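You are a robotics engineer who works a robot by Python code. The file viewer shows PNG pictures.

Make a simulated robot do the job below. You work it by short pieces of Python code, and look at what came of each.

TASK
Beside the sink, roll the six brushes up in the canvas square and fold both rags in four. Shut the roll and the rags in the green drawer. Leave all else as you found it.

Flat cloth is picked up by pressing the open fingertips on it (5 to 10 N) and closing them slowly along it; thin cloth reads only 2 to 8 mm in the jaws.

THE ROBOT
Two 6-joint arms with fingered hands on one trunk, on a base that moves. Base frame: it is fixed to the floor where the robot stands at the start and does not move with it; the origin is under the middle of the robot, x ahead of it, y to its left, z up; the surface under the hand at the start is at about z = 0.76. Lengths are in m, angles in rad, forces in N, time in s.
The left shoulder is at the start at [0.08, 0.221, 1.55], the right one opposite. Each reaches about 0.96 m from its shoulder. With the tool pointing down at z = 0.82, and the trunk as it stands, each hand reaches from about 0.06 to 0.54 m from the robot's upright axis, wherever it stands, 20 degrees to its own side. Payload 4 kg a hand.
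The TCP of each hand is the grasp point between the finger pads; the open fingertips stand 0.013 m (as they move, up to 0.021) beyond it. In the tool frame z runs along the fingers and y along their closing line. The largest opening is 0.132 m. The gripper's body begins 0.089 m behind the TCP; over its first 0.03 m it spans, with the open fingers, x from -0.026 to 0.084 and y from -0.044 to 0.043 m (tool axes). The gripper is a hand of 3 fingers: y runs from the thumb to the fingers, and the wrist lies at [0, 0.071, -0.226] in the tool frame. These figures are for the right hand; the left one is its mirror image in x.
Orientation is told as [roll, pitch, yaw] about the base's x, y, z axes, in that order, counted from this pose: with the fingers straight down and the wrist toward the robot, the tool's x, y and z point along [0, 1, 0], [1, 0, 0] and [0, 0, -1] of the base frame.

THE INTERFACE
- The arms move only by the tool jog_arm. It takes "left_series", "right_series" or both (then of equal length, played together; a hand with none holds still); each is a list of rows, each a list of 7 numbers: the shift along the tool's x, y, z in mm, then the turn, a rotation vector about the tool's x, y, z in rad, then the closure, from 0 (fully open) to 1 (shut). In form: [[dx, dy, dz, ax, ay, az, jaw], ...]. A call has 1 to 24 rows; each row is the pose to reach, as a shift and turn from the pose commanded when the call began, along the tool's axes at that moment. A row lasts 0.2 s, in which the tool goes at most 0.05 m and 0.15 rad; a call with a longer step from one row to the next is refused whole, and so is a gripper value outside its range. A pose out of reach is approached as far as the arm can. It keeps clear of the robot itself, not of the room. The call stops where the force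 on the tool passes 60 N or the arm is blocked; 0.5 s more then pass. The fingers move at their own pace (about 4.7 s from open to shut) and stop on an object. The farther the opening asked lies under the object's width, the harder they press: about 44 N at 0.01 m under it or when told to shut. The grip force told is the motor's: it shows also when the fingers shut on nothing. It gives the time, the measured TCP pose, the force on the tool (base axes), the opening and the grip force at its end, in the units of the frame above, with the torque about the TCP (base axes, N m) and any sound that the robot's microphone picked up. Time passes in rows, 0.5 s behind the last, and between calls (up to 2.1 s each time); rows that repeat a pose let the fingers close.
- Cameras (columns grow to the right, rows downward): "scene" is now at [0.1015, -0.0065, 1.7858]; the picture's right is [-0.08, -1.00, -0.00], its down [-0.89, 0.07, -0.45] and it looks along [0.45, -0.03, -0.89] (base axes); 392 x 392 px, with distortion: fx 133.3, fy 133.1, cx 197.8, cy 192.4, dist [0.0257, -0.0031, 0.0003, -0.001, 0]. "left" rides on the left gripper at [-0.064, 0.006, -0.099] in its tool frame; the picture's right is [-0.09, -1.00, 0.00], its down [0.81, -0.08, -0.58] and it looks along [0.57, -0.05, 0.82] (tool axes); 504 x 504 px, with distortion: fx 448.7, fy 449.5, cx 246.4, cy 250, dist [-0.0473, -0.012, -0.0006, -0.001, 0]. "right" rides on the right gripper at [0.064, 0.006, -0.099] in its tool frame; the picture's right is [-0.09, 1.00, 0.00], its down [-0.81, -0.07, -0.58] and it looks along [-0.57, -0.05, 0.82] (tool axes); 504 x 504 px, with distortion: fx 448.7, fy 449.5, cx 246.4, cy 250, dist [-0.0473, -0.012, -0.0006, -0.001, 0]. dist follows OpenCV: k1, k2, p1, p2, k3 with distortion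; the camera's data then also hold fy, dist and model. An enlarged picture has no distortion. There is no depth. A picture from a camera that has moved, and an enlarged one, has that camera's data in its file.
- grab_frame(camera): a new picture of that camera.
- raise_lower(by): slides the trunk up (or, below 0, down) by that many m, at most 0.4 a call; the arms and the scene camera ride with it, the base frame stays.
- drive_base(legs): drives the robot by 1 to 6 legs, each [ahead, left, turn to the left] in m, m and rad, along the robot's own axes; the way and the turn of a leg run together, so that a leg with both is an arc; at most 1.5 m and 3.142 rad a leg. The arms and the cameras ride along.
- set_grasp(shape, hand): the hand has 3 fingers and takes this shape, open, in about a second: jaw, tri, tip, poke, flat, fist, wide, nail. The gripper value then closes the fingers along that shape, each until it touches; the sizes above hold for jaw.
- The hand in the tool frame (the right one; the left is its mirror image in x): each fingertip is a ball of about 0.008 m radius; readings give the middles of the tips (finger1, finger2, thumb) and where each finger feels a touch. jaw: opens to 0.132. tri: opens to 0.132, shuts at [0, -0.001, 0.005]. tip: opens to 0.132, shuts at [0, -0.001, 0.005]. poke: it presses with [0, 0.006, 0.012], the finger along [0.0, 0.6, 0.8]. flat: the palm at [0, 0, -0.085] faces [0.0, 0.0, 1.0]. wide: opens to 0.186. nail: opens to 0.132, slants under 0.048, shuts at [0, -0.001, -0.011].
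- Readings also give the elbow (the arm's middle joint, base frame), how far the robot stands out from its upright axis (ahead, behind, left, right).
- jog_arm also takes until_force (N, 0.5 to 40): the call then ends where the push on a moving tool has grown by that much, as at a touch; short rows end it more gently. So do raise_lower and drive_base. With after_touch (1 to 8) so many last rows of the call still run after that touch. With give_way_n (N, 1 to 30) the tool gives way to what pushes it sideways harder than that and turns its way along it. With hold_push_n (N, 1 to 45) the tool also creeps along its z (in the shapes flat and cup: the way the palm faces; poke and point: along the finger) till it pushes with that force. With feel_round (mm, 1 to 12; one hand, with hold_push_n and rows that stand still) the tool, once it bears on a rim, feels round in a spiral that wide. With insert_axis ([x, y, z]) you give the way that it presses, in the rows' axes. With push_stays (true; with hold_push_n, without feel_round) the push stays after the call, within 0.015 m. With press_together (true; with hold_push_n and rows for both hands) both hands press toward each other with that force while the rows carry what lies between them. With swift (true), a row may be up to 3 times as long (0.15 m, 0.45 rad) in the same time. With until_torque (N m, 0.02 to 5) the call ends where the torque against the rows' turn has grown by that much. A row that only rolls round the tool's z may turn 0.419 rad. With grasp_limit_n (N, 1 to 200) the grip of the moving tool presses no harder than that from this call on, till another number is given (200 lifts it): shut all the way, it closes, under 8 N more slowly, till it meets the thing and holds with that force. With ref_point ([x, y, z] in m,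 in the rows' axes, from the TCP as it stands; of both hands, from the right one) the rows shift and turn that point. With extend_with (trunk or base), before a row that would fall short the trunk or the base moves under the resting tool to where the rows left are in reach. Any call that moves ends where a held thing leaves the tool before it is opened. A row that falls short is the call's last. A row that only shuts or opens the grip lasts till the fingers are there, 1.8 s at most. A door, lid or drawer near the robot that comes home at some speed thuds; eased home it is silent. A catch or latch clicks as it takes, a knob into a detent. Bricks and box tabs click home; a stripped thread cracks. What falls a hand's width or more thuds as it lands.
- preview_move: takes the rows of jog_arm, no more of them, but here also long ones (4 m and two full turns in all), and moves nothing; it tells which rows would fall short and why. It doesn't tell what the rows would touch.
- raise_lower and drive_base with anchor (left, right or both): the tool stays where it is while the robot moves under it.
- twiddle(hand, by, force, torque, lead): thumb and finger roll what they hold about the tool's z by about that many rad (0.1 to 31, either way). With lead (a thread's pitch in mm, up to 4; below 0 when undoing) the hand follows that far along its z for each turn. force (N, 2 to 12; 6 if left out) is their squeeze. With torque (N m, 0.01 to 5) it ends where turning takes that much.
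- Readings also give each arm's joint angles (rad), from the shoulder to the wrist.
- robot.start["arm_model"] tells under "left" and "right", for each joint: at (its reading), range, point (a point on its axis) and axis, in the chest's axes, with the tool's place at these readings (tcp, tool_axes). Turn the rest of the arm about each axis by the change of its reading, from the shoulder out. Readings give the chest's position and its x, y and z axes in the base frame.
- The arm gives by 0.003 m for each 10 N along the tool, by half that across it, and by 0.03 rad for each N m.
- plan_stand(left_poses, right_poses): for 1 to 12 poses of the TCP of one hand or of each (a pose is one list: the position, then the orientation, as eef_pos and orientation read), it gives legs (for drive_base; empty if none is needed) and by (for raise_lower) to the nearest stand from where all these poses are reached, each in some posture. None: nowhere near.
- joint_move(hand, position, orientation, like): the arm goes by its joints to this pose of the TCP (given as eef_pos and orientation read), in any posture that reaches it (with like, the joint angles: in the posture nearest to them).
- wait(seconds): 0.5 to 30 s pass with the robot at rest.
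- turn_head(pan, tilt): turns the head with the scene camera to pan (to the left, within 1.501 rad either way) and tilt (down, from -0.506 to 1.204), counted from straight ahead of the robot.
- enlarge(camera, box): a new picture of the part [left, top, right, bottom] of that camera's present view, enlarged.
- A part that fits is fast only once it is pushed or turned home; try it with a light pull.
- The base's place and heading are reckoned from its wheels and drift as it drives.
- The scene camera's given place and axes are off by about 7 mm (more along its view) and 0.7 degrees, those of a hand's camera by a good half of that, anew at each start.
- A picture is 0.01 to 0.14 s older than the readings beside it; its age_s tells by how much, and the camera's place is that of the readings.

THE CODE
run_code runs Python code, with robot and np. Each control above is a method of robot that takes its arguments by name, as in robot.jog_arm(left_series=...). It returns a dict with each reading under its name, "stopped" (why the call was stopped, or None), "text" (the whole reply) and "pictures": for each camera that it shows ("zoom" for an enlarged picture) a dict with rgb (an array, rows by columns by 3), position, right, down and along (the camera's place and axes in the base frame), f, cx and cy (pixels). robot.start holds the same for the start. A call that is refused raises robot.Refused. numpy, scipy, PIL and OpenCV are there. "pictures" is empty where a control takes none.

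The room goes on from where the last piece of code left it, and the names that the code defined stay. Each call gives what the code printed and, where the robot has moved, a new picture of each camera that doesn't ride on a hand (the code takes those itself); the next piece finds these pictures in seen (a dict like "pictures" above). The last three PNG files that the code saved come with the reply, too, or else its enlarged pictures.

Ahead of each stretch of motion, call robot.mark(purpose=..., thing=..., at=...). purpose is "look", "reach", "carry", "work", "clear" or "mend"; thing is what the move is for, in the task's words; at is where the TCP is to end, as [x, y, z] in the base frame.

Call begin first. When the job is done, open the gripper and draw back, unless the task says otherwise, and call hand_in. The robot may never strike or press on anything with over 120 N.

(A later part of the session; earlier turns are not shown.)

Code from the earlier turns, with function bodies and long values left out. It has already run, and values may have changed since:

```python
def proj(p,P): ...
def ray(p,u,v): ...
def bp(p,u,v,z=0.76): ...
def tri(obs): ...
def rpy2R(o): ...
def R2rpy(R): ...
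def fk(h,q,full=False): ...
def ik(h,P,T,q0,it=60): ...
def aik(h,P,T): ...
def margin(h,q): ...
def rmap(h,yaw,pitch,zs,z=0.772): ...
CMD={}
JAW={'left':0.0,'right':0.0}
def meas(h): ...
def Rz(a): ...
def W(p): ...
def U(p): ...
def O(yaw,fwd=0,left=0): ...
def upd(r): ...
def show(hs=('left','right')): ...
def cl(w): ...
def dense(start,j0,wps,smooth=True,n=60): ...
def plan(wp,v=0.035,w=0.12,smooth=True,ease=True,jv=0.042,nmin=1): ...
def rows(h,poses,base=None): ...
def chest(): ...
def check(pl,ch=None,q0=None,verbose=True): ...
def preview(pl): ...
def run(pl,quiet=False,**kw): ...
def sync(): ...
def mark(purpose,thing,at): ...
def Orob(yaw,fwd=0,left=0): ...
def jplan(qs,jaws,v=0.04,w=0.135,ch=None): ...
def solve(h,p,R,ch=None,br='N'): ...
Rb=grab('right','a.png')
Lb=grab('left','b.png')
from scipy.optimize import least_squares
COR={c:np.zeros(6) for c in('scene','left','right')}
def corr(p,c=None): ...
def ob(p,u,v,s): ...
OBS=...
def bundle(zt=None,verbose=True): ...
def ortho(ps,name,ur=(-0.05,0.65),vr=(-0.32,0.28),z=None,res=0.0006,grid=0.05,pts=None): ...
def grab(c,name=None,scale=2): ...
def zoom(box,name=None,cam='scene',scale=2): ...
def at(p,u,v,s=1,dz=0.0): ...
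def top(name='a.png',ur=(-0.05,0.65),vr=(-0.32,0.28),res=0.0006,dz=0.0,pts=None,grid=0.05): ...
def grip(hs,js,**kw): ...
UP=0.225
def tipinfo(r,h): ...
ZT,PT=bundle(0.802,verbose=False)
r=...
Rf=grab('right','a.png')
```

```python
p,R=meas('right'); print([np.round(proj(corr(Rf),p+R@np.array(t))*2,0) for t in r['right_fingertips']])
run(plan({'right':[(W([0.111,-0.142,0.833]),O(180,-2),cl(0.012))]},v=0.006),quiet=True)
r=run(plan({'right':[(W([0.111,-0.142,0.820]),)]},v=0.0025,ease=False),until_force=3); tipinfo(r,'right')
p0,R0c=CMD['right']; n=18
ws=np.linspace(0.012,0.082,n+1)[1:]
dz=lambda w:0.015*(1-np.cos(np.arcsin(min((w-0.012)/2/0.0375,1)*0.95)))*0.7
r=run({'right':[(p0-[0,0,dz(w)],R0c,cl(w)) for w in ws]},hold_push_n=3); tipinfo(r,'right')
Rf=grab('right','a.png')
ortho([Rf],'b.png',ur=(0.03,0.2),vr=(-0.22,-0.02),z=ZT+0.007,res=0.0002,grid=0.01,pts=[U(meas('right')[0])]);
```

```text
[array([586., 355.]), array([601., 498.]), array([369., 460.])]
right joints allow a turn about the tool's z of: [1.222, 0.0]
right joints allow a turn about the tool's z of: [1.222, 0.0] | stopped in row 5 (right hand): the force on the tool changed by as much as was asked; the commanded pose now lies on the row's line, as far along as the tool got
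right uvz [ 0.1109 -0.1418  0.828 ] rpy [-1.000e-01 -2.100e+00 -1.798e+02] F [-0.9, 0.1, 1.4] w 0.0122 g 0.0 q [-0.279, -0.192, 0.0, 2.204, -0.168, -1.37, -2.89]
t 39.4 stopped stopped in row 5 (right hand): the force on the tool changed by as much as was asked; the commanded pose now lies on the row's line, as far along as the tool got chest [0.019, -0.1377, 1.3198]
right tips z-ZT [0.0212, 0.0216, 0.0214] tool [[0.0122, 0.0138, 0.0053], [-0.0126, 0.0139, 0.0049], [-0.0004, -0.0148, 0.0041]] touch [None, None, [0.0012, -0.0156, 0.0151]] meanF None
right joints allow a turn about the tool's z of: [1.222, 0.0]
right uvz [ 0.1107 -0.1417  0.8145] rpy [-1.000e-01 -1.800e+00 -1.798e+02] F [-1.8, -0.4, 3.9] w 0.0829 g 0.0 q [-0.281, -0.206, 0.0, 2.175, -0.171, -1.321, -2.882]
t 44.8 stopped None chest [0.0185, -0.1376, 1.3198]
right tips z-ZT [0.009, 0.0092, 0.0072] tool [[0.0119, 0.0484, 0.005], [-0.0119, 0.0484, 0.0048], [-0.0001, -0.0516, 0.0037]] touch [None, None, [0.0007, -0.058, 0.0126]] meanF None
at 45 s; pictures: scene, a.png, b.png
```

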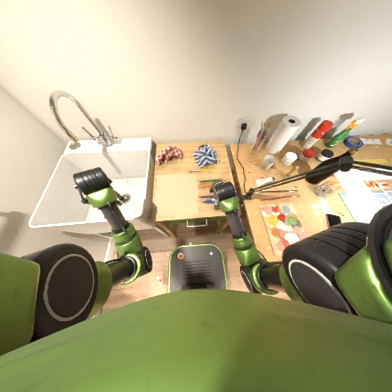

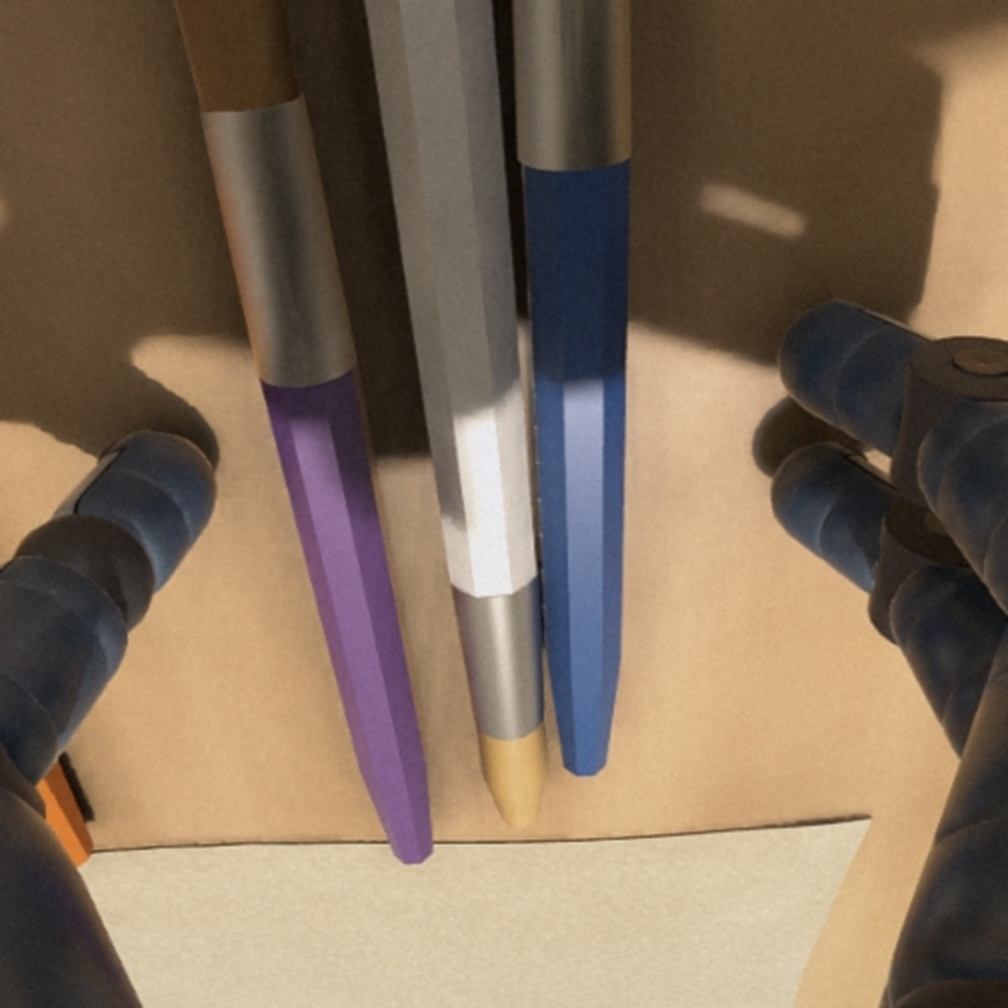

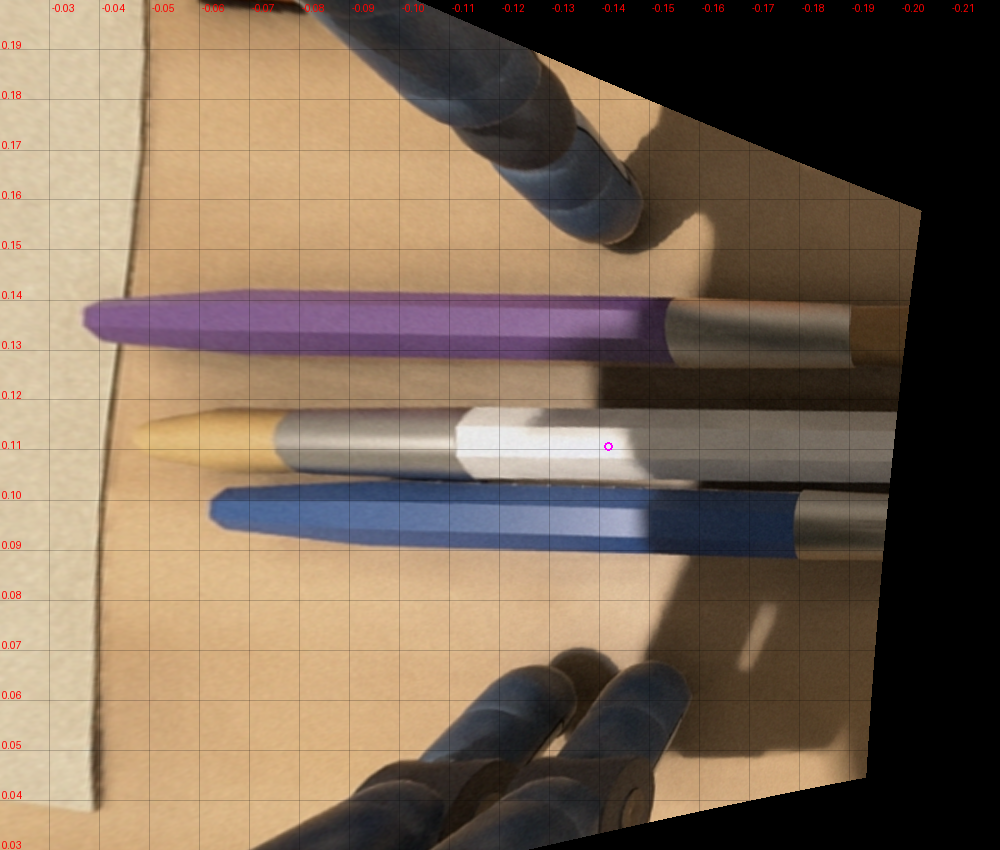

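```python
ZT=0.800
for k in ('pur','wht','blu'): pass
# fingertip sightings tie the right camera to the tool
def bundle(zt,verbose=True):
    names=list(OBS); cams=['scene','left','right']
    x0=np.r_[COR['scene'],COR['left'],COR['right'],np.concatenate([bp(*OBS[n][1][0],zt)[:2] for n in names])]
    def f(x):
        r=[]
        for i,c in enumerate(cams):
            k=1 if c=='scene' else 0.6
            r+=list(x[6*i:6*i+3]/(np.array([0.006,0.006,0.012])*k))+list(x[6*i+3:6*i+6]/(0.010*k))
        for j,n in enumerate(names):
            P=np.r_[x[18+2*j:20+2*j],zt+OBS[n][0]]
            for p,u,v in OBS[n][1]:
                i=cams.index(p['cam']); r+=list((proj(corr(p,x[6*i:6*i+6]),P)-[u,v])/0.7)
        for P,(p,u,v),sg in FIX:
            i=cams.index(p['cam']); r+=list((proj(corr(p,x[6*i:6*i+6]),P)-[u,v])/sg)
        return np.array(r)
    s=least_squares(f,x0,loss='soft_l1'); x=s.x
    for i,c in enumerate(cams): COR[c]=x[6*i:6*i+6]
    P={n:np.r_[x[18+2*j:20+2*j],zt+OBS[n][0]] for j,n in enumerate(names)}
    if verbose:
        print('rms',np.sqrt(np.mean(f(x)[18:]**2))*0.7)
        for c in cams: print(c,np.round(COR[c][:3]*1000,1),np.round(np.degrees(COR[c][3:]),2))
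        for n in names: print(n,np.round(U(P[n]),4))
        for Pp,(p,u,v),sg in FIX: print(np.round(proj(corr(p),Pp)-[u,v],1),end=' ')
    return P
def tipfix(p,tips,px,h):
    # tool pose from the camera's own told pose
    B=np.c_[p['right'],p['down'],p['along']]; pos0,B0=CAMT[h]; R=B@B0.T; t=p['position']-R@pos0
    return [(t+R@np.array(a),ob(p,*b,2),2.0) for a,b in zip(tips,px)]
CAMT={}
for h,p in (('right',Rf),('left',Lb)):
    t,R=meas(h); pp=grab(h); CAMT[h]=(R.T@(pp['position']-t),R.T@np.c_[pp['right'],pp['down'],pp['along']])
FIX=tipfix(Rb,[[0.012,0.0403,0.005],[-0.012,0.0403,0.005],[0,-0.0406,0.004]],[(777,356),(762,495),(232,478)],'right')+tipfix(Lb,[[-0.012,0.0305,0.005],[0.012,0.0305,0.005],[0,-0.0305,0.004]],[(240,345),(251,496),(690,466)],'left')
PT=bundle(ZT)
print('purple',at(Rf,310,385,2,0.012),at(Rf,414,858,2,0.008),'white',at(Rf,492,596,2,0.012),'blue',at(Rf,578,168,2,0.012))
```

```text
rms 0.5688539799017547
scene [-3.9 -7.4 13.1] [-0.45  0.25 -0.16]
left [0.9 0.8 2.7] [ 0.5   0.72 -0.2 ]
right [  0.3  -0.6 -11. ] [-0.19 -0.5   0.06]
cNL [0.0393 0.2322 0.801 ]
cFL [0.322  0.2262 0.801 ]
cFR [ 0.3188 -0.0345  0.801 ]
cNR [ 0.0355 -0.0285  0.801 ]
red [0.3797 0.0228 0.8   ]
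green [0.4321 0.0631 0.8   ]
white [ 0.4226 -0.0216  0.8   ]
tNL [0.0123 0.242  0.8   ]
pur [ 0.1483 -0.0421  0.807 ]
wht [ 0.1149 -0.0522  0.807 ]
blu [ 0.0775 -0.0652  0.807 ]
[ 0.1 -0.3] [1.4 0.9] [-2.3 -0. ] [-0.6 -1.6] [-1.3  1.9] [4.1 0.7] purple [ 0.13484983 -0.15690128  0.812     ] [ 0.13824686 -0.03906863  0.808     ] white [ 0.11377096 -0.11593445  0.812     ] blue [ 0.09692465 -0.18212345  0.812     ]
at 45 s; pictures: none, as the robot has not moved
```

```python
mark('reach','brush (purple)',W([0.144,-0.131,0.814]))
pl=plan({'right':[(W([0.116,-0.140,0.836]),O(180),cl(0.06)),(W([0.138,-0.133,0.840]),O(179),cl(0.028)),(W([0.144,-0.131,0.831]),O(179),cl(0.022))]},v=0.015); check(pl); run(pl,quiet=True)
r=run(plan({'right':[(W([0.1455,-0.131,0.810]),)]},v=0.003,ease=False),until_force=5); tipinfo(r,'right')
Rf=grab('right','a.png')
```

```text
right 12 rows; maxerr 0.0001 bad [] maxdq 0.02 minmargin 0.12 qend [-0.29 -0.11  0.    2.12 -0.2  -1.35 -2.86] elbow zmin 0.94
right joints allow a turn about the tool's z of: [1.222, 0.0]
right joints allow a turn about the tool's z of: [1.396, 0.0] | stopped in row 8 (right hand): the force on the tool changed by as much as was asked; the commanded pose now lies on the row's line, as far along as the tool got
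right uvz [ 0.1453 -0.131   0.8147] rpy [1.000e-01 1.000e-01 1.792e+02] F [-0.6, -0.2, 1.3] w 0.0218 g 0.1 q [-0.297, -0.129, 0.0, 2.098, -0.206, -1.297, -2.848]
t 50.0 stopped stopped in row 8 (right hand): the force on the tool changed by as much as was asked; the commanded pose now lies on the row's line, as far along as the tool got chest [0.0194, -0.1376, 1.3197]
right tips z-ZT [0.0094, 0.009, 0.0102] tool [[0.0115, 0.019, 0.0053], [-0.0116, 0.0189, 0.0056], [0.0002, -0.0197, 0.0045]] touch [None, None, [-0.0004, -0.0219, 0.0155]] meanF None
at 50 s; pictures: scene, a.png
```

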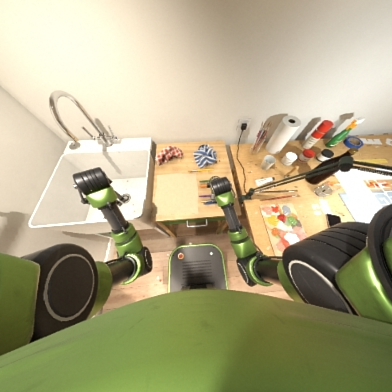

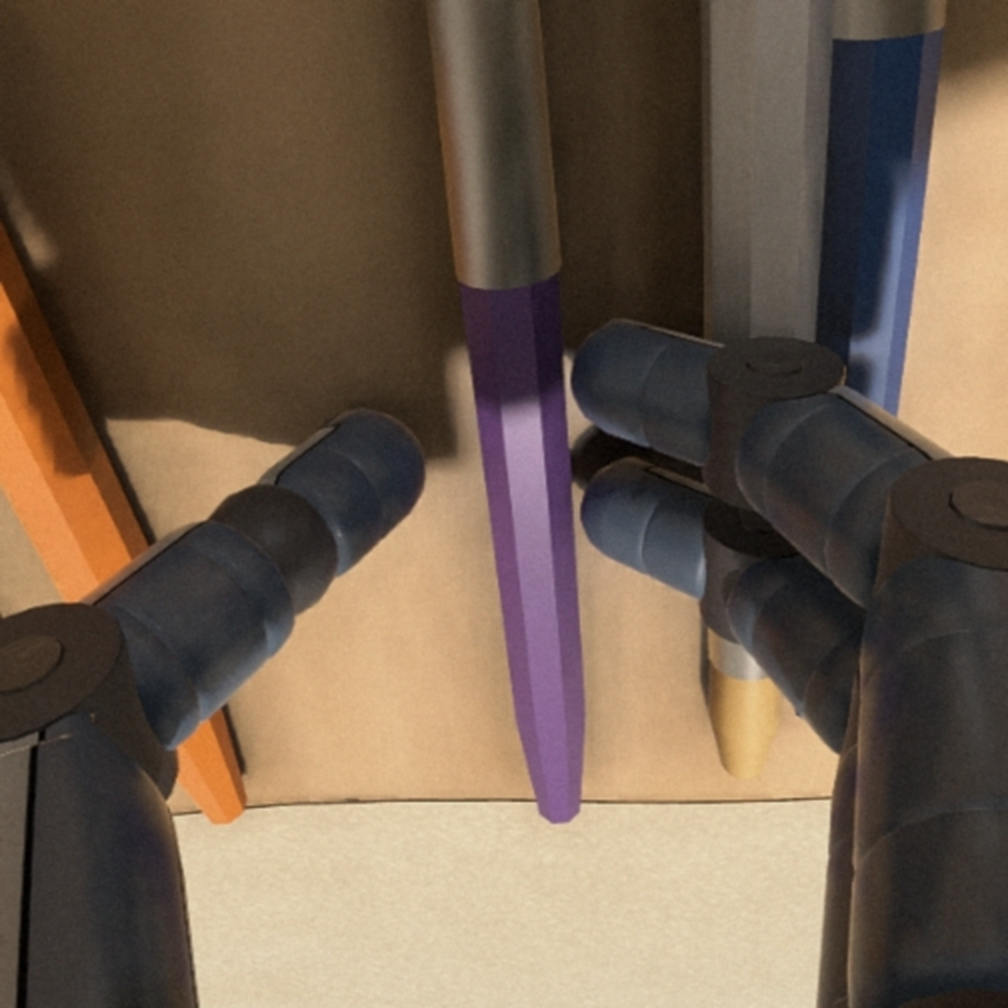

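```python
r=grip('right',[cl(0.004),cl(0.004)],grasp_limit_n=8); tipinfo(r,'right')
VC=0.098; UP=0.222
mark('carry','brush (purple)',W([UP+0.0175,VC,0.819]))
p=U(CMD['right'][0])
pl=plan({'right':[(W(p+[0,0,0.012]),),(W([0.155,-0.10,0.850]),O(180)),(W([0.23,0.07,0.850]),),(W([UP+0.0175,VC,0.832]),)]},v=0.03); check(pl)
r=run(pl); tipinfo(r,'right')
Rf=grab('right','a.png')
ortho([Rf],'b.png',ur=(0.1,0.36),vr=(-0.06,0.26),z=ZT+0.001,res=0.0004,grid=0.02,pts=[U(meas('right')[0])]);
```

```text
right joints allow a turn about the tool's z of: [1.396, 0.0]
right uvz [ 0.1454 -0.1311  0.8147] rpy [1.000e-01 2.000e-01 1.792e+02] F [0.2, 1.1, 3.2] w 0.0118 g 8.2 q [-0.297, -0.129, 0.0, 2.098, -0.204, -1.295, -2.848]
t 52.1 stopped None chest [0.0192, -0.1375, 1.3198]
right tips z-ZT [0.011, 0.0099, 0.0118] tool [[0.0123, 0.0134, 0.0037], [-0.0119, 0.014, 0.0047], [-0.0001, -0.0121, 0.0029]] touch [[0.012, 0.0074, 0.0055], [-0.0107, 0.0075, 0.0061], [0.0001, -0.0061, 0.0059]] meanF [-0.08, 0.32, 0.87]
right 11 rows; maxerr 0.0000 bad [] maxdq 0.10 minmargin 0.14 qend [-0.67  0.39  0.    1.5  -0.42 -1.33 -2.49] elbow zmin 0.94
!! off right 0.2012 0.007
right joints allow a turn about the tool's z of: [1.222, -0.175] | stopped in row 4 (right hand): the held thing left the tool; the commanded pose is now the measured one
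right uvz [ 0.1607 -0.0863  0.8485] rpy [ 3.000e-01  1.000e-01 -1.798e+02] F [-0.6, -0.2, -0.2] w 0.0051 g 0.1 q [-0.405, -0.021, 0.0, 2.093, -0.258, -1.415, -2.794]
t 53.1 stopped stopped in row 4 (right hand): the held thing left the tool; the commanded pose is now the measured one chest [0.0197, -0.137, 1.3198]
right tips z-ZT [0.0437, 0.0431, 0.0437] tool [[0.0118, 0.0125, 0.0048], [-0.0121, 0.0098, 0.0053], [0.0001, -0.01, 0.0048]] touch None meanF None
at 53 s; pictures: scene, a.png, b.png
```

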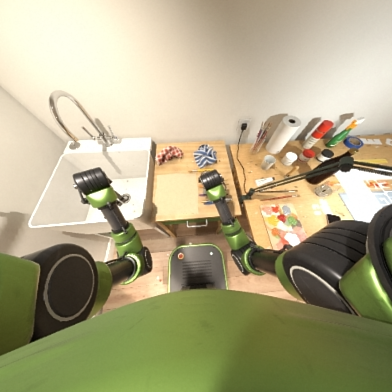

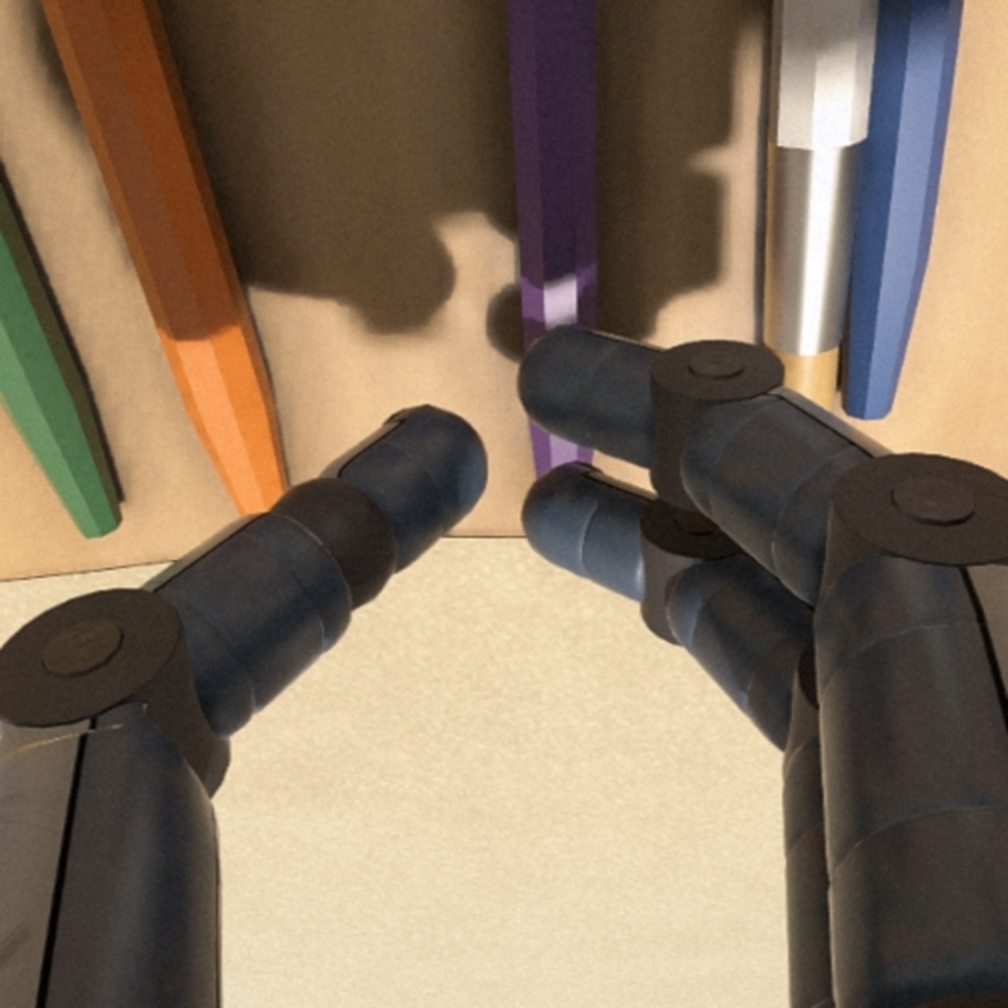

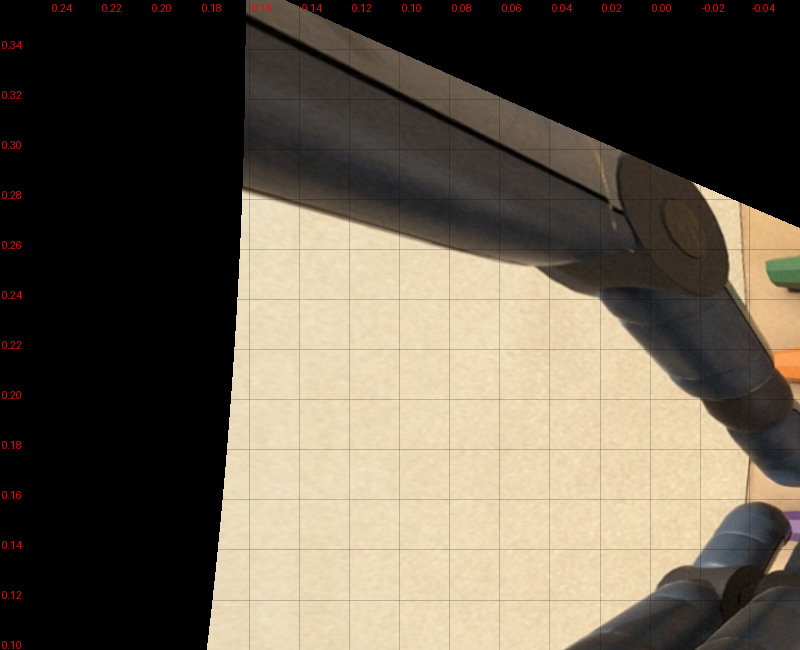

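```python
mark('mend','brush (purple)',W([0.148,-0.131,0.812]))
r=upd(robot.set_grasp(shape='nail',hand='right')); print([l for l in r['text'].split('\n') if l.startswith('right')]); JAW['right']=0.0; CMD['right']=meas('right')
Rf=grab('right','a.png')
ortho([Rf],'b.png',ur=(0.06,0.28),vr=(-0.2,0.02),z=ZT+0.007,res=0.00025,grid=0.01,pts=[U(meas('right')[0])]);
```

```text
['right_eef_pos: [0.4973, -0.165, 0.8484]', 'right_orientation: [0.004, 0.003, -3.012]', 'right_ft_force: [-0.1, -0.3, -0.1]', 'right_wrist_torque: [0.03, -0.02, 0.0]', 'right_width: 0.1306', 'right_gripper_force: 0.0', 'right_shape: nail', 'right_fingertips: [[0.0125, 0.0647, 0.0085], [-0.0111, 0.067, 0.0071], [0.0007, -0.0729, 0.0064]]', 'right_joint angles: [-0.403, -0.021, 0.0, 2.091, -0.257, -1.412, -2.794]', 'right_elbow: [0.149, -0.333, 0.944]']
at 54 s; pictures: scene, a.png, b.png
```

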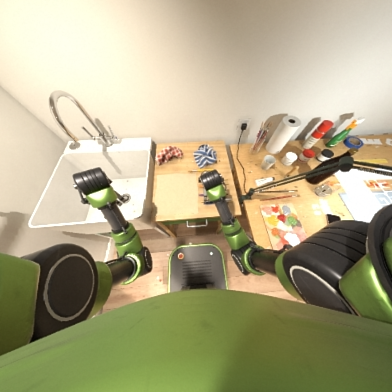

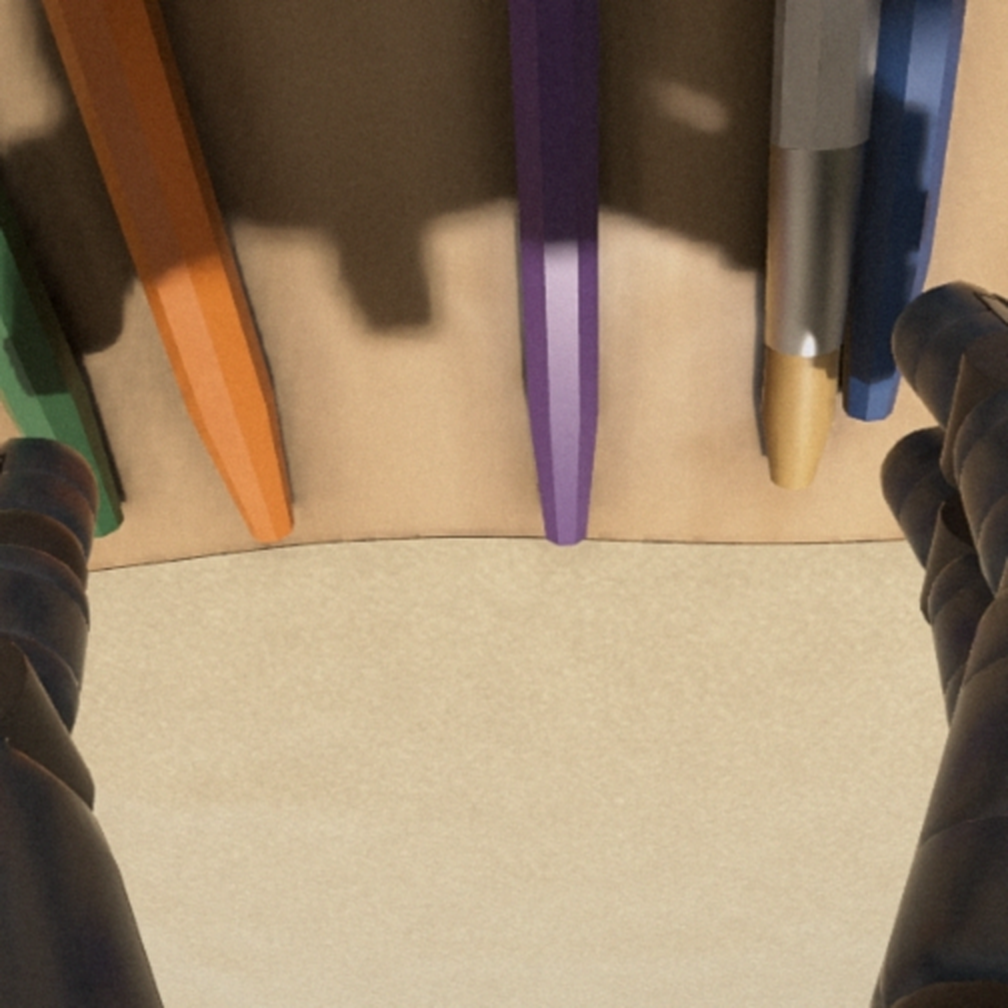

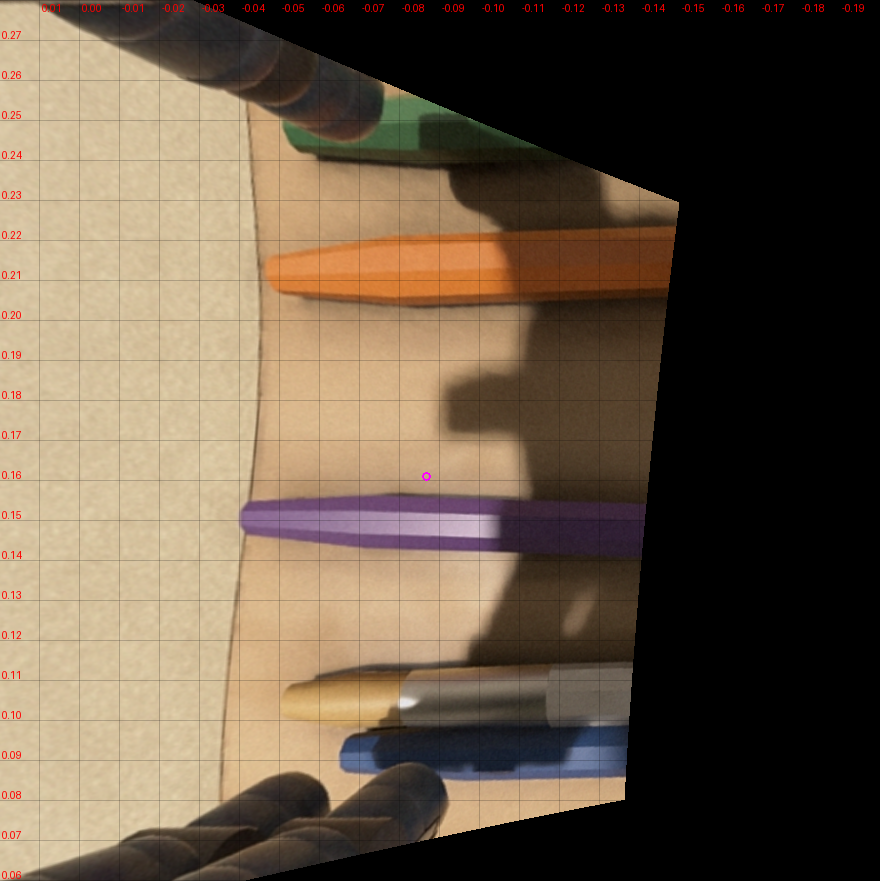

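```python
pl=plan({'right':[(W([0.149,-0.125,0.845]),O(178),cl(0.06)),(W([0.1475,-0.131,0.832]),O(178),cl(0.024))]},v=0.015,jv=0.045); r=run(pl); tipinfo(r,'right')
Rf=grab('right','a.png')
r=run(plan({'right':[(W([0.1475,-0.131,0.792]),)]},v=0.004,ease=False),until_force=3); tipinfo(r,'right')
Rg=grab('right','b.png')
```

```text
right joints allow a turn about the tool's z of: [1.222, 0.0]
right uvz [ 0.1469 -0.1316  0.8324] rpy [  0.2  -0.2 177.8] F [-0.1, -0.2, 0.8] w 0.025 g 0.1 q [-0.3, -0.105, 0.0, 2.129, -0.22, -1.361, -2.838]
t 58.6 stopped None chest [0.0193, -0.1376, 1.3198]
right tips z-ZT [0.0437, 0.0437, 0.0441] tool [[0.0117, 0.0212, -0.0112], [-0.0122, 0.0207, -0.0113], [0.0005, -0.0213, -0.0118]] touch None meanF None
right joints allow a turn about the tool's z of: [1.396, 0.0] | stopped in row 9 (right hand): the force on the tool changed by as much as was asked; the commanded pose now lies on the row's line, as far along as the tool got
right uvz [ 0.1471 -0.1311  0.8056] rpy [  0.2  -0.2 177.8] F [-0.4, 0.1, 0.4] w 0.0243 g 0.0 q [-0.3, -0.126, 0.0, 2.07, -0.225, -1.283, -2.819]
t 60.9 stopped stopped in row 9 (right hand): the force on the tool changed by as much as was asked; the commanded pose now lies on the row's line, as far along as the tool got chest [0.0194, -0.1376, 1.3197]
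right tips z-ZT [0.017, 0.0169, 0.0173] tool [[0.012, 0.0197, -0.0113], [-0.0122, 0.0207, -0.0113], [0.0005, -0.0213, -0.0118]] touch [[0.0116, 0.037, -0.0082], None, None] meanF None
at 61 s; pictures: scene, a.png, b.png
```

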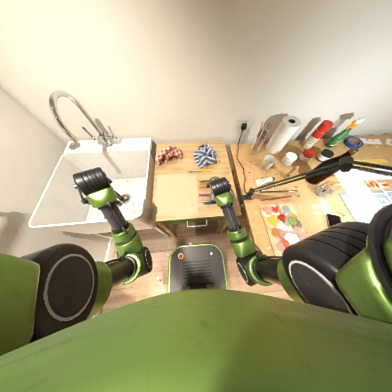

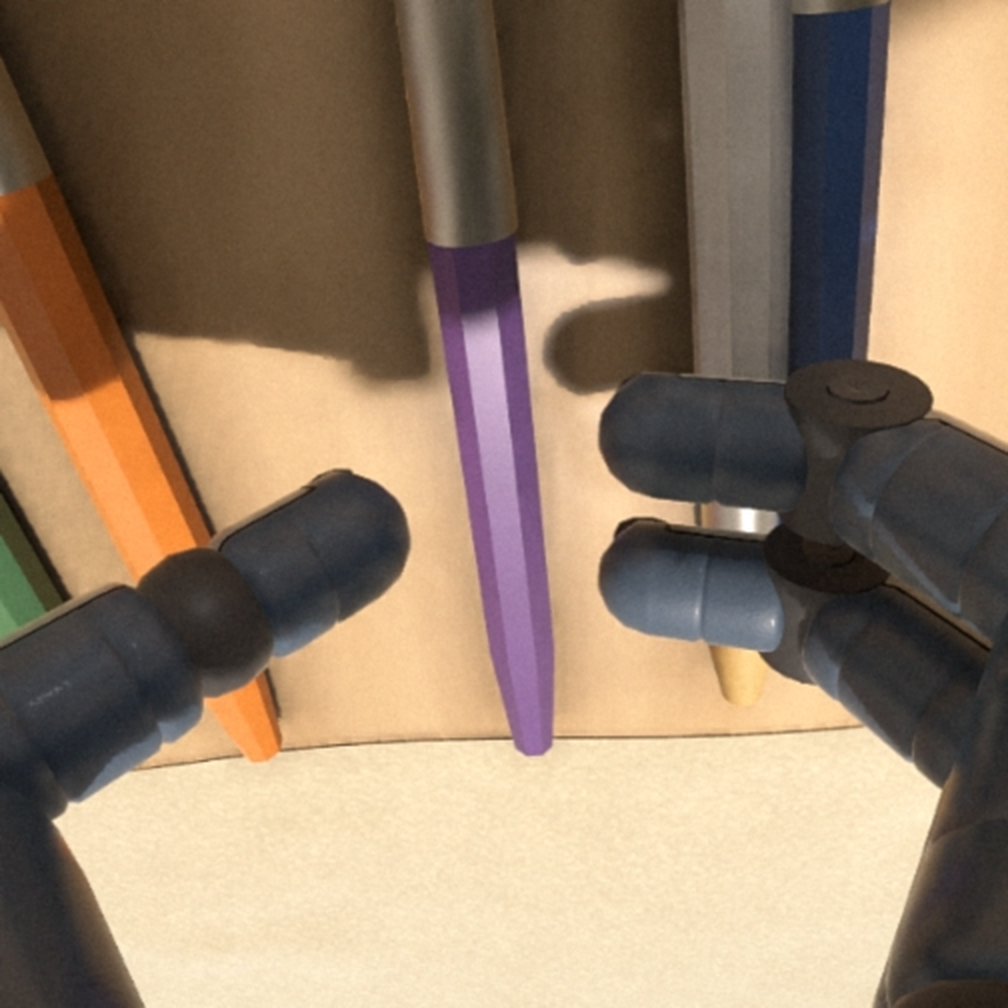

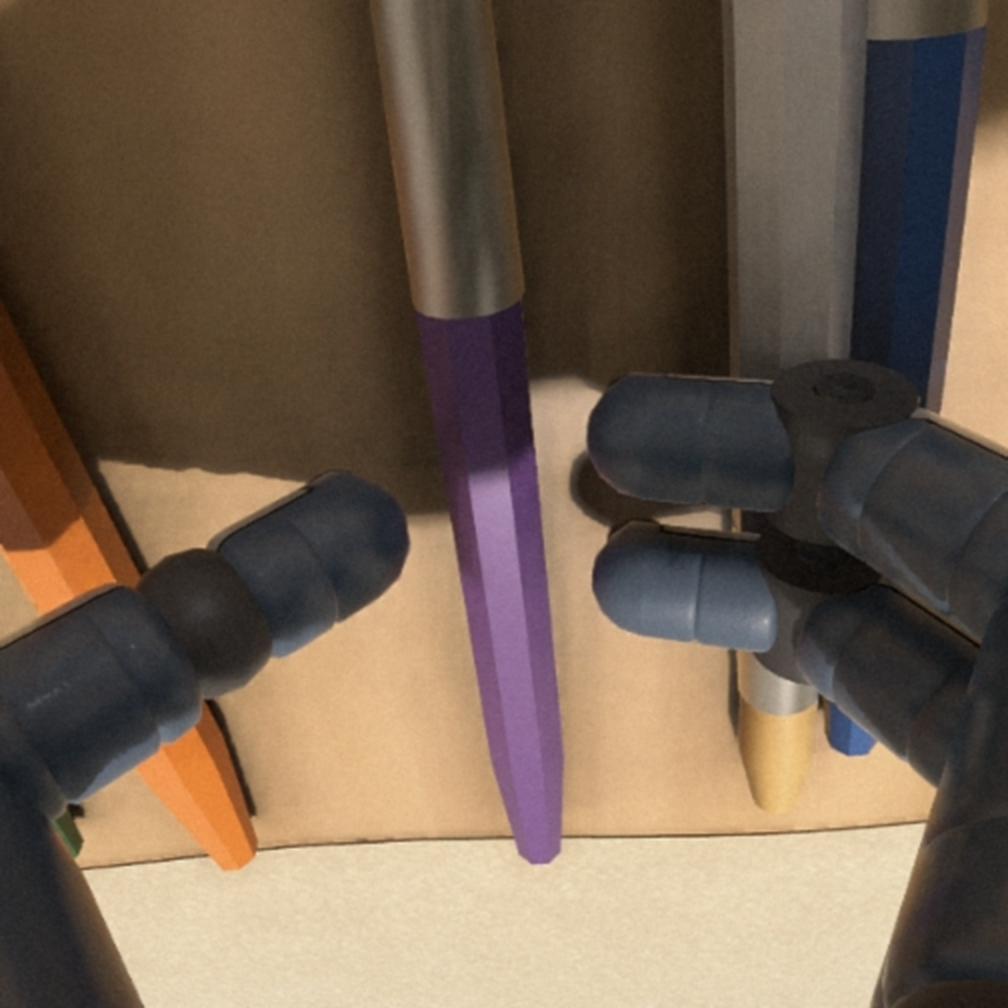

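```python
run(plan({'right':[(W([0.153,-0.131,0.8048]),O(178),cl(0.021)),(W([0.1605,-0.131,0.8025]),O(178),cl(0.018))]},v=0.004),quiet=True)
r=run(plan({'right':[(W([0.1605,-0.131,0.790]),)]},v=0.0025,ease=False),until_force=3); tipinfo(r,'right')
Rg=grab('right','a.png')
r=grip('right',[1,1],grasp_limit_n=5,hold_push_n=3); tipinfo(r,'right')
Rg=grab('right','b.png')
```

```text
right joints allow a turn about the tool's z of: [1.396, 0.0]
right joints allow a turn about the tool's z of: [1.396, 0.0] | stopped in row 3 (right hand): the force on the tool changed by as much as was asked; the commanded pose now lies on the row's line, as far along as the tool got
right uvz [ 0.1601 -0.1309  0.8019] rpy [  0.2  -0.2 177.8] F [-0.4, 0.0, 0.0] w 0.0192 g 0.1 q [-0.29, -0.096, 0.0, 2.028, -0.218, -1.269, -2.826]
t 63.5 stopped stopped in row 3 (right hand): the force on the tool changed by as much as was asked; the commanded pose now lies on the row's line, as far along as the tool got chest [0.0193, -0.1376, 1.3197]
right tips z-ZT [0.0123, 0.0133, 0.0137] tool [[0.012, 0.0186, -0.0103], [-0.0126, 0.0165, -0.0114], [0.0007, -0.0184, -0.0119]] touch None meanF None
right joints allow a turn about the tool's z of: [1.396, 0.0]
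right uvz [ 0.1608 -0.1309  0.8025] rpy [ 2.000e-01 -1.000e-01  1.778e+02] F [-1.4, -0.7, 3.8] w 0.0064 g 5.0 q [-0.29, -0.094, 0.0, 2.026, -0.218, -1.269, -2.826]
t 64.9 stopped None chest [0.0187, -0.1376, 1.3198]
right tips z-ZT [0.014, 0.013, 0.0157] tool [[0.0118, 0.0117, -0.0114], [-0.0122, 0.0106, -0.0105], [-0.0002, -0.011, -0.0132]] touch [[0.0113, 0.0059, -0.0061], [-0.0116, 0.0064, -0.006], [0.0003, -0.0056, -0.0078]] meanF [-1.03, -0.24, 2.82]
at 65 s; pictures: scene, a.png, b.png
```

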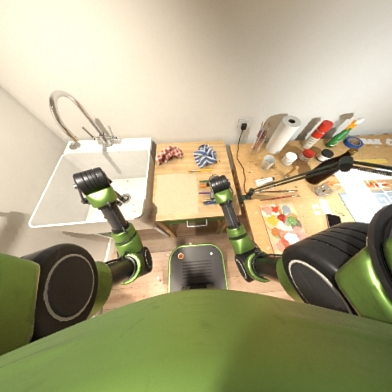

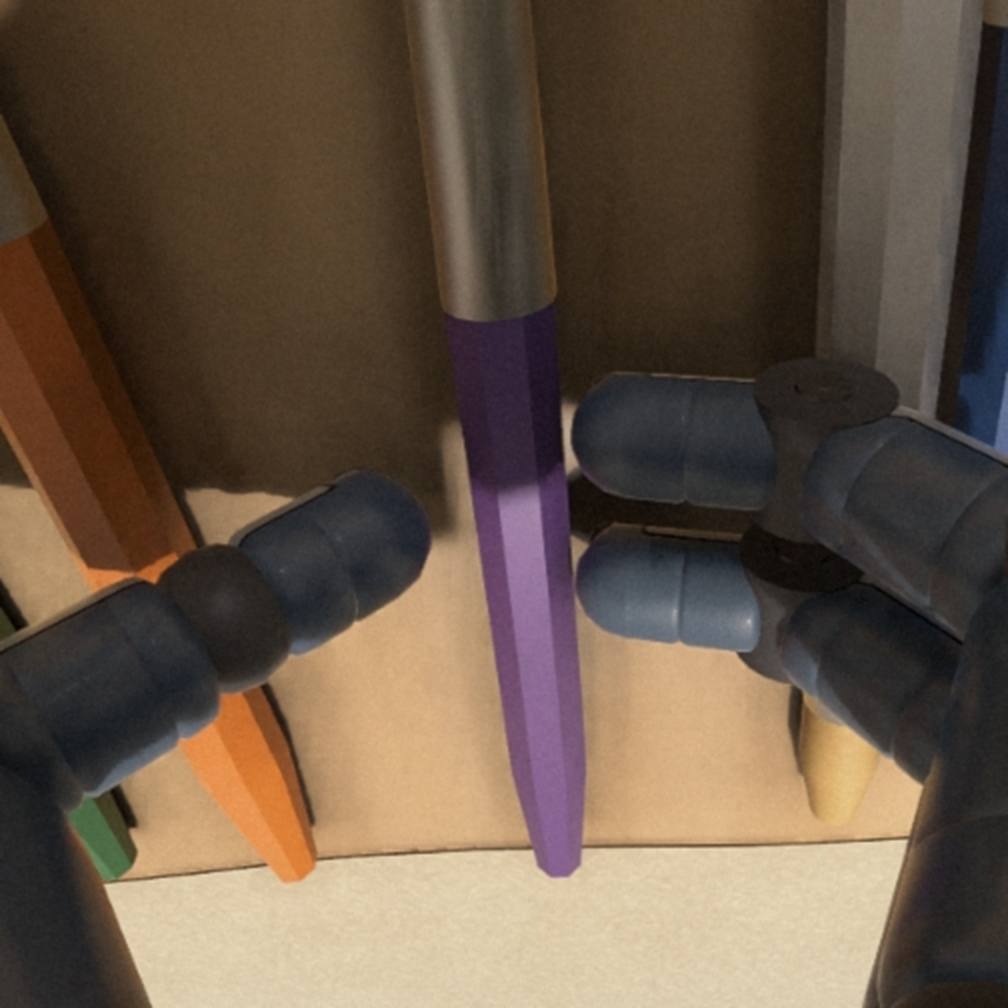

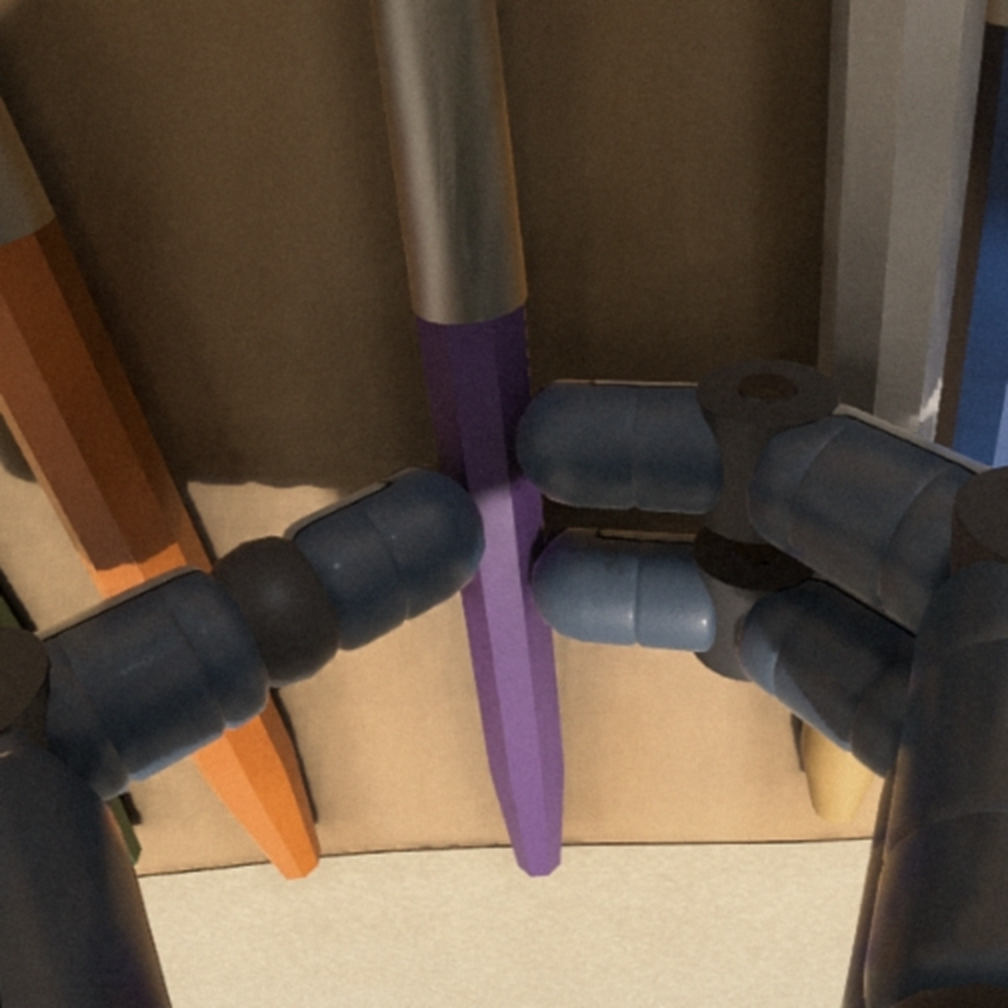

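```python
JAW['right']=cl(0.0064)
mark('reach','brush (yellow)',W([0.337,-0.056,0.80]))
pl=plan({'right':[(W([0.1607,-0.131,0.810]),None,cl(0.016)),(W([0.19,-0.118,0.845]),O(180),cl(0.022)),(W([0.32,-0.062,0.846]),O(181),cl(0.024)),(W([0.336,-0.056,0.828]),O(181),cl(0.024))]},v=0.03); check(pl); r=run(pl)
Rf=grab('right','a.png')
ortho([Rf],'b.png',ur=(0.26,0.42),vr=(-0.14,0.06),z=ZT+0.007,res=0.0002,grid=0.01,pts=[U(meas('right')[0])]);
```

```text
right 10 rows; maxerr 0.0001 bad [] maxdq 0.12 minmargin 0.12 qend [-0.32  0.42  0.    1.43 -0.2  -1.19 -2.83] elbow zmin 0.94
right joints allow a turn about the tool's z of: [1.745, 0.0]
right uvz [ 0.3356 -0.0561  0.8277] rpy [   0.    -0.2 -178.9] F [-0.7, 0.1, 0.3] w 0.0237 g 0.1 q [-0.323, 0.412, 0.0, 1.454, -0.204, -1.201, -2.833]
t 67.6 stopped None chest [0.02, -0.1372, 1.3198]
at 68 s; pictures: scene, a.png, b.png
```

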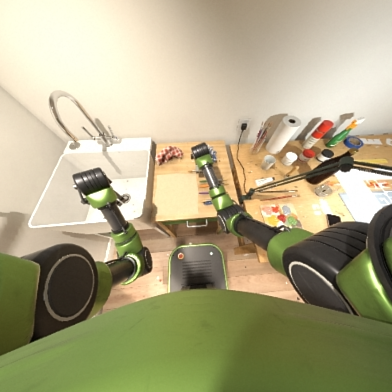

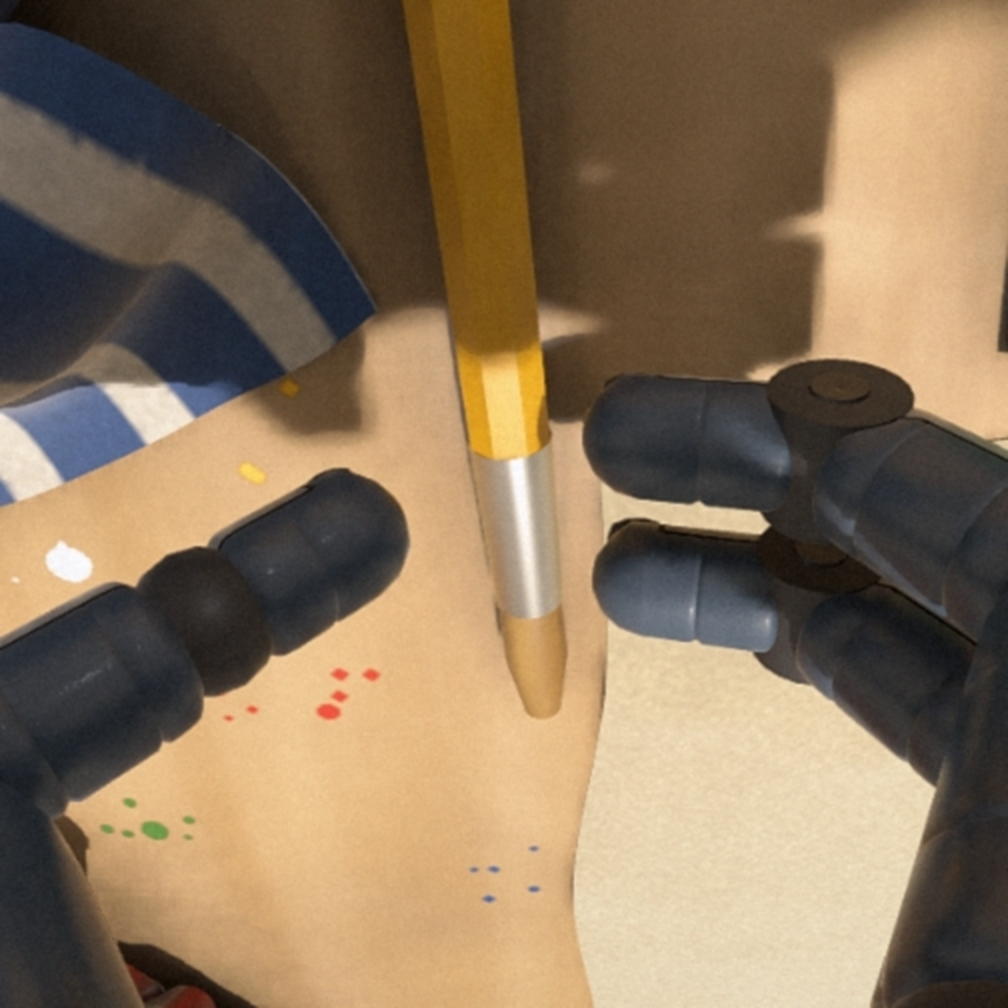

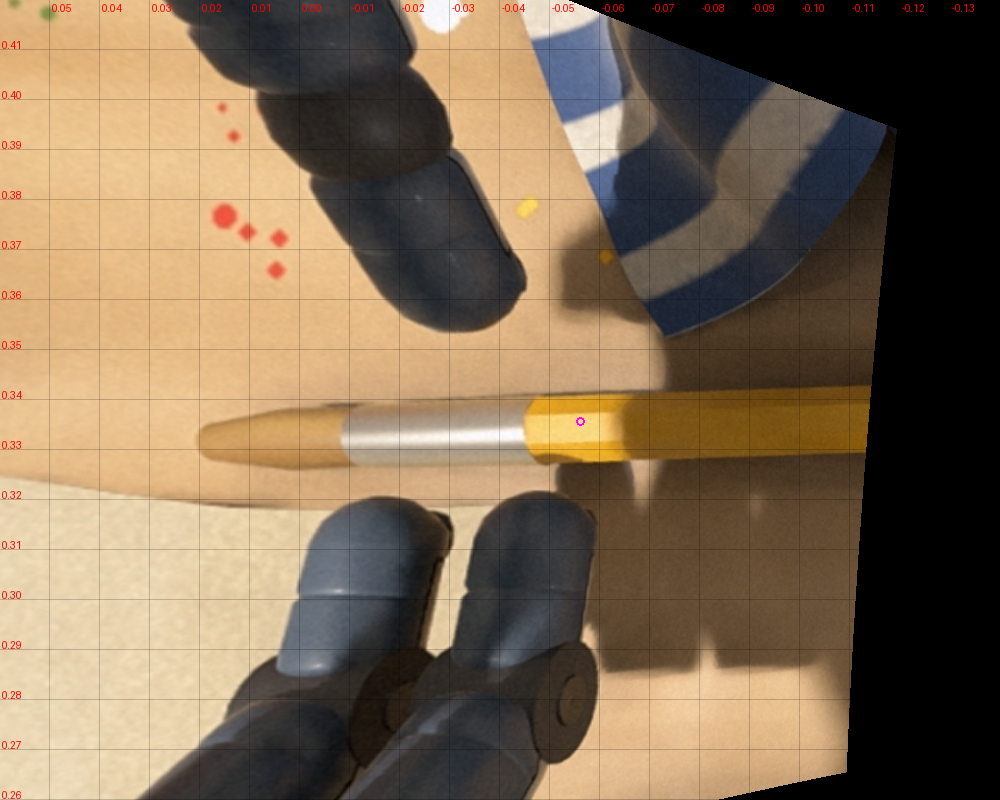

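```python
r=run(plan({'right':[(W([0.3343,-0.057,0.815]),O(181.8)),(W([0.3343,-0.057,0.790]),)]},v=0.005,ease=False),until_force=3); tipinfo(r,'right')
r=grip('right',[1,1],grasp_limit_n=5,hold_push_n=3); tipinfo(r,'right')
Rg=grab('right','a.png')
```

```text
right joints allow a turn about the tool's z of: [2.618, 0.0] | stopped in row 8 (right hand): the force on the tool changed by as much as was asked; the commanded pose now lies on the row's line, as far along as the tool got
right uvz [ 0.3343 -0.0577  0.7985] rpy [   0.    -0.2 -178.4] F [0.0, 0.3, 1.1] w 0.023 g 0.0 q [-0.321, 0.394, 0.0, 1.398, -0.202, -1.122, -2.829]
t 69.8 stopped stopped in row 8 (right hand): the force on the tool changed by as much as was asked; the commanded pose now lies on the row's line, as far along as the tool got chest [0.0203, -0.137, 1.3197]
right tips z-ZT [0.0098, 0.0108, 0.0105] tool [[0.0114, 0.0187, -0.0112], [-0.0125, 0.0202, -0.0122], [-0.0001, -0.0215, -0.0121]] touch [None, None, [0.0002, -0.0195, -0.0002]] meanF None
right joints allow a turn about the tool's z of: [2.443, 0.0]
right uvz [ 0.334  -0.0572  0.7976] rpy [   0.    -0.2 -178.4] F [0.8, -0.7, 4.2] w 0.0099 g 4.9 q [-0.321, 0.394, 0.0, 1.393, -0.204, -1.121, -2.827]
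t 71.9 stopped None chest [0.0199, -0.1371, 1.3198]
right tips z-ZT [0.0088, 0.0085, 0.0102] tool [[0.0134, 0.0133, -0.0111], [-0.0121, 0.0125, -0.0109], [-0.0003, -0.0135, -0.0127]] touch [[0.0109, 0.0056, -0.0114], [-0.0119, 0.0072, -0.0104], [0.0001, -0.0082, -0.0088]] meanF [0.29, 0.32, 3.01]
at 72 s; pictures: scene, a.png
```

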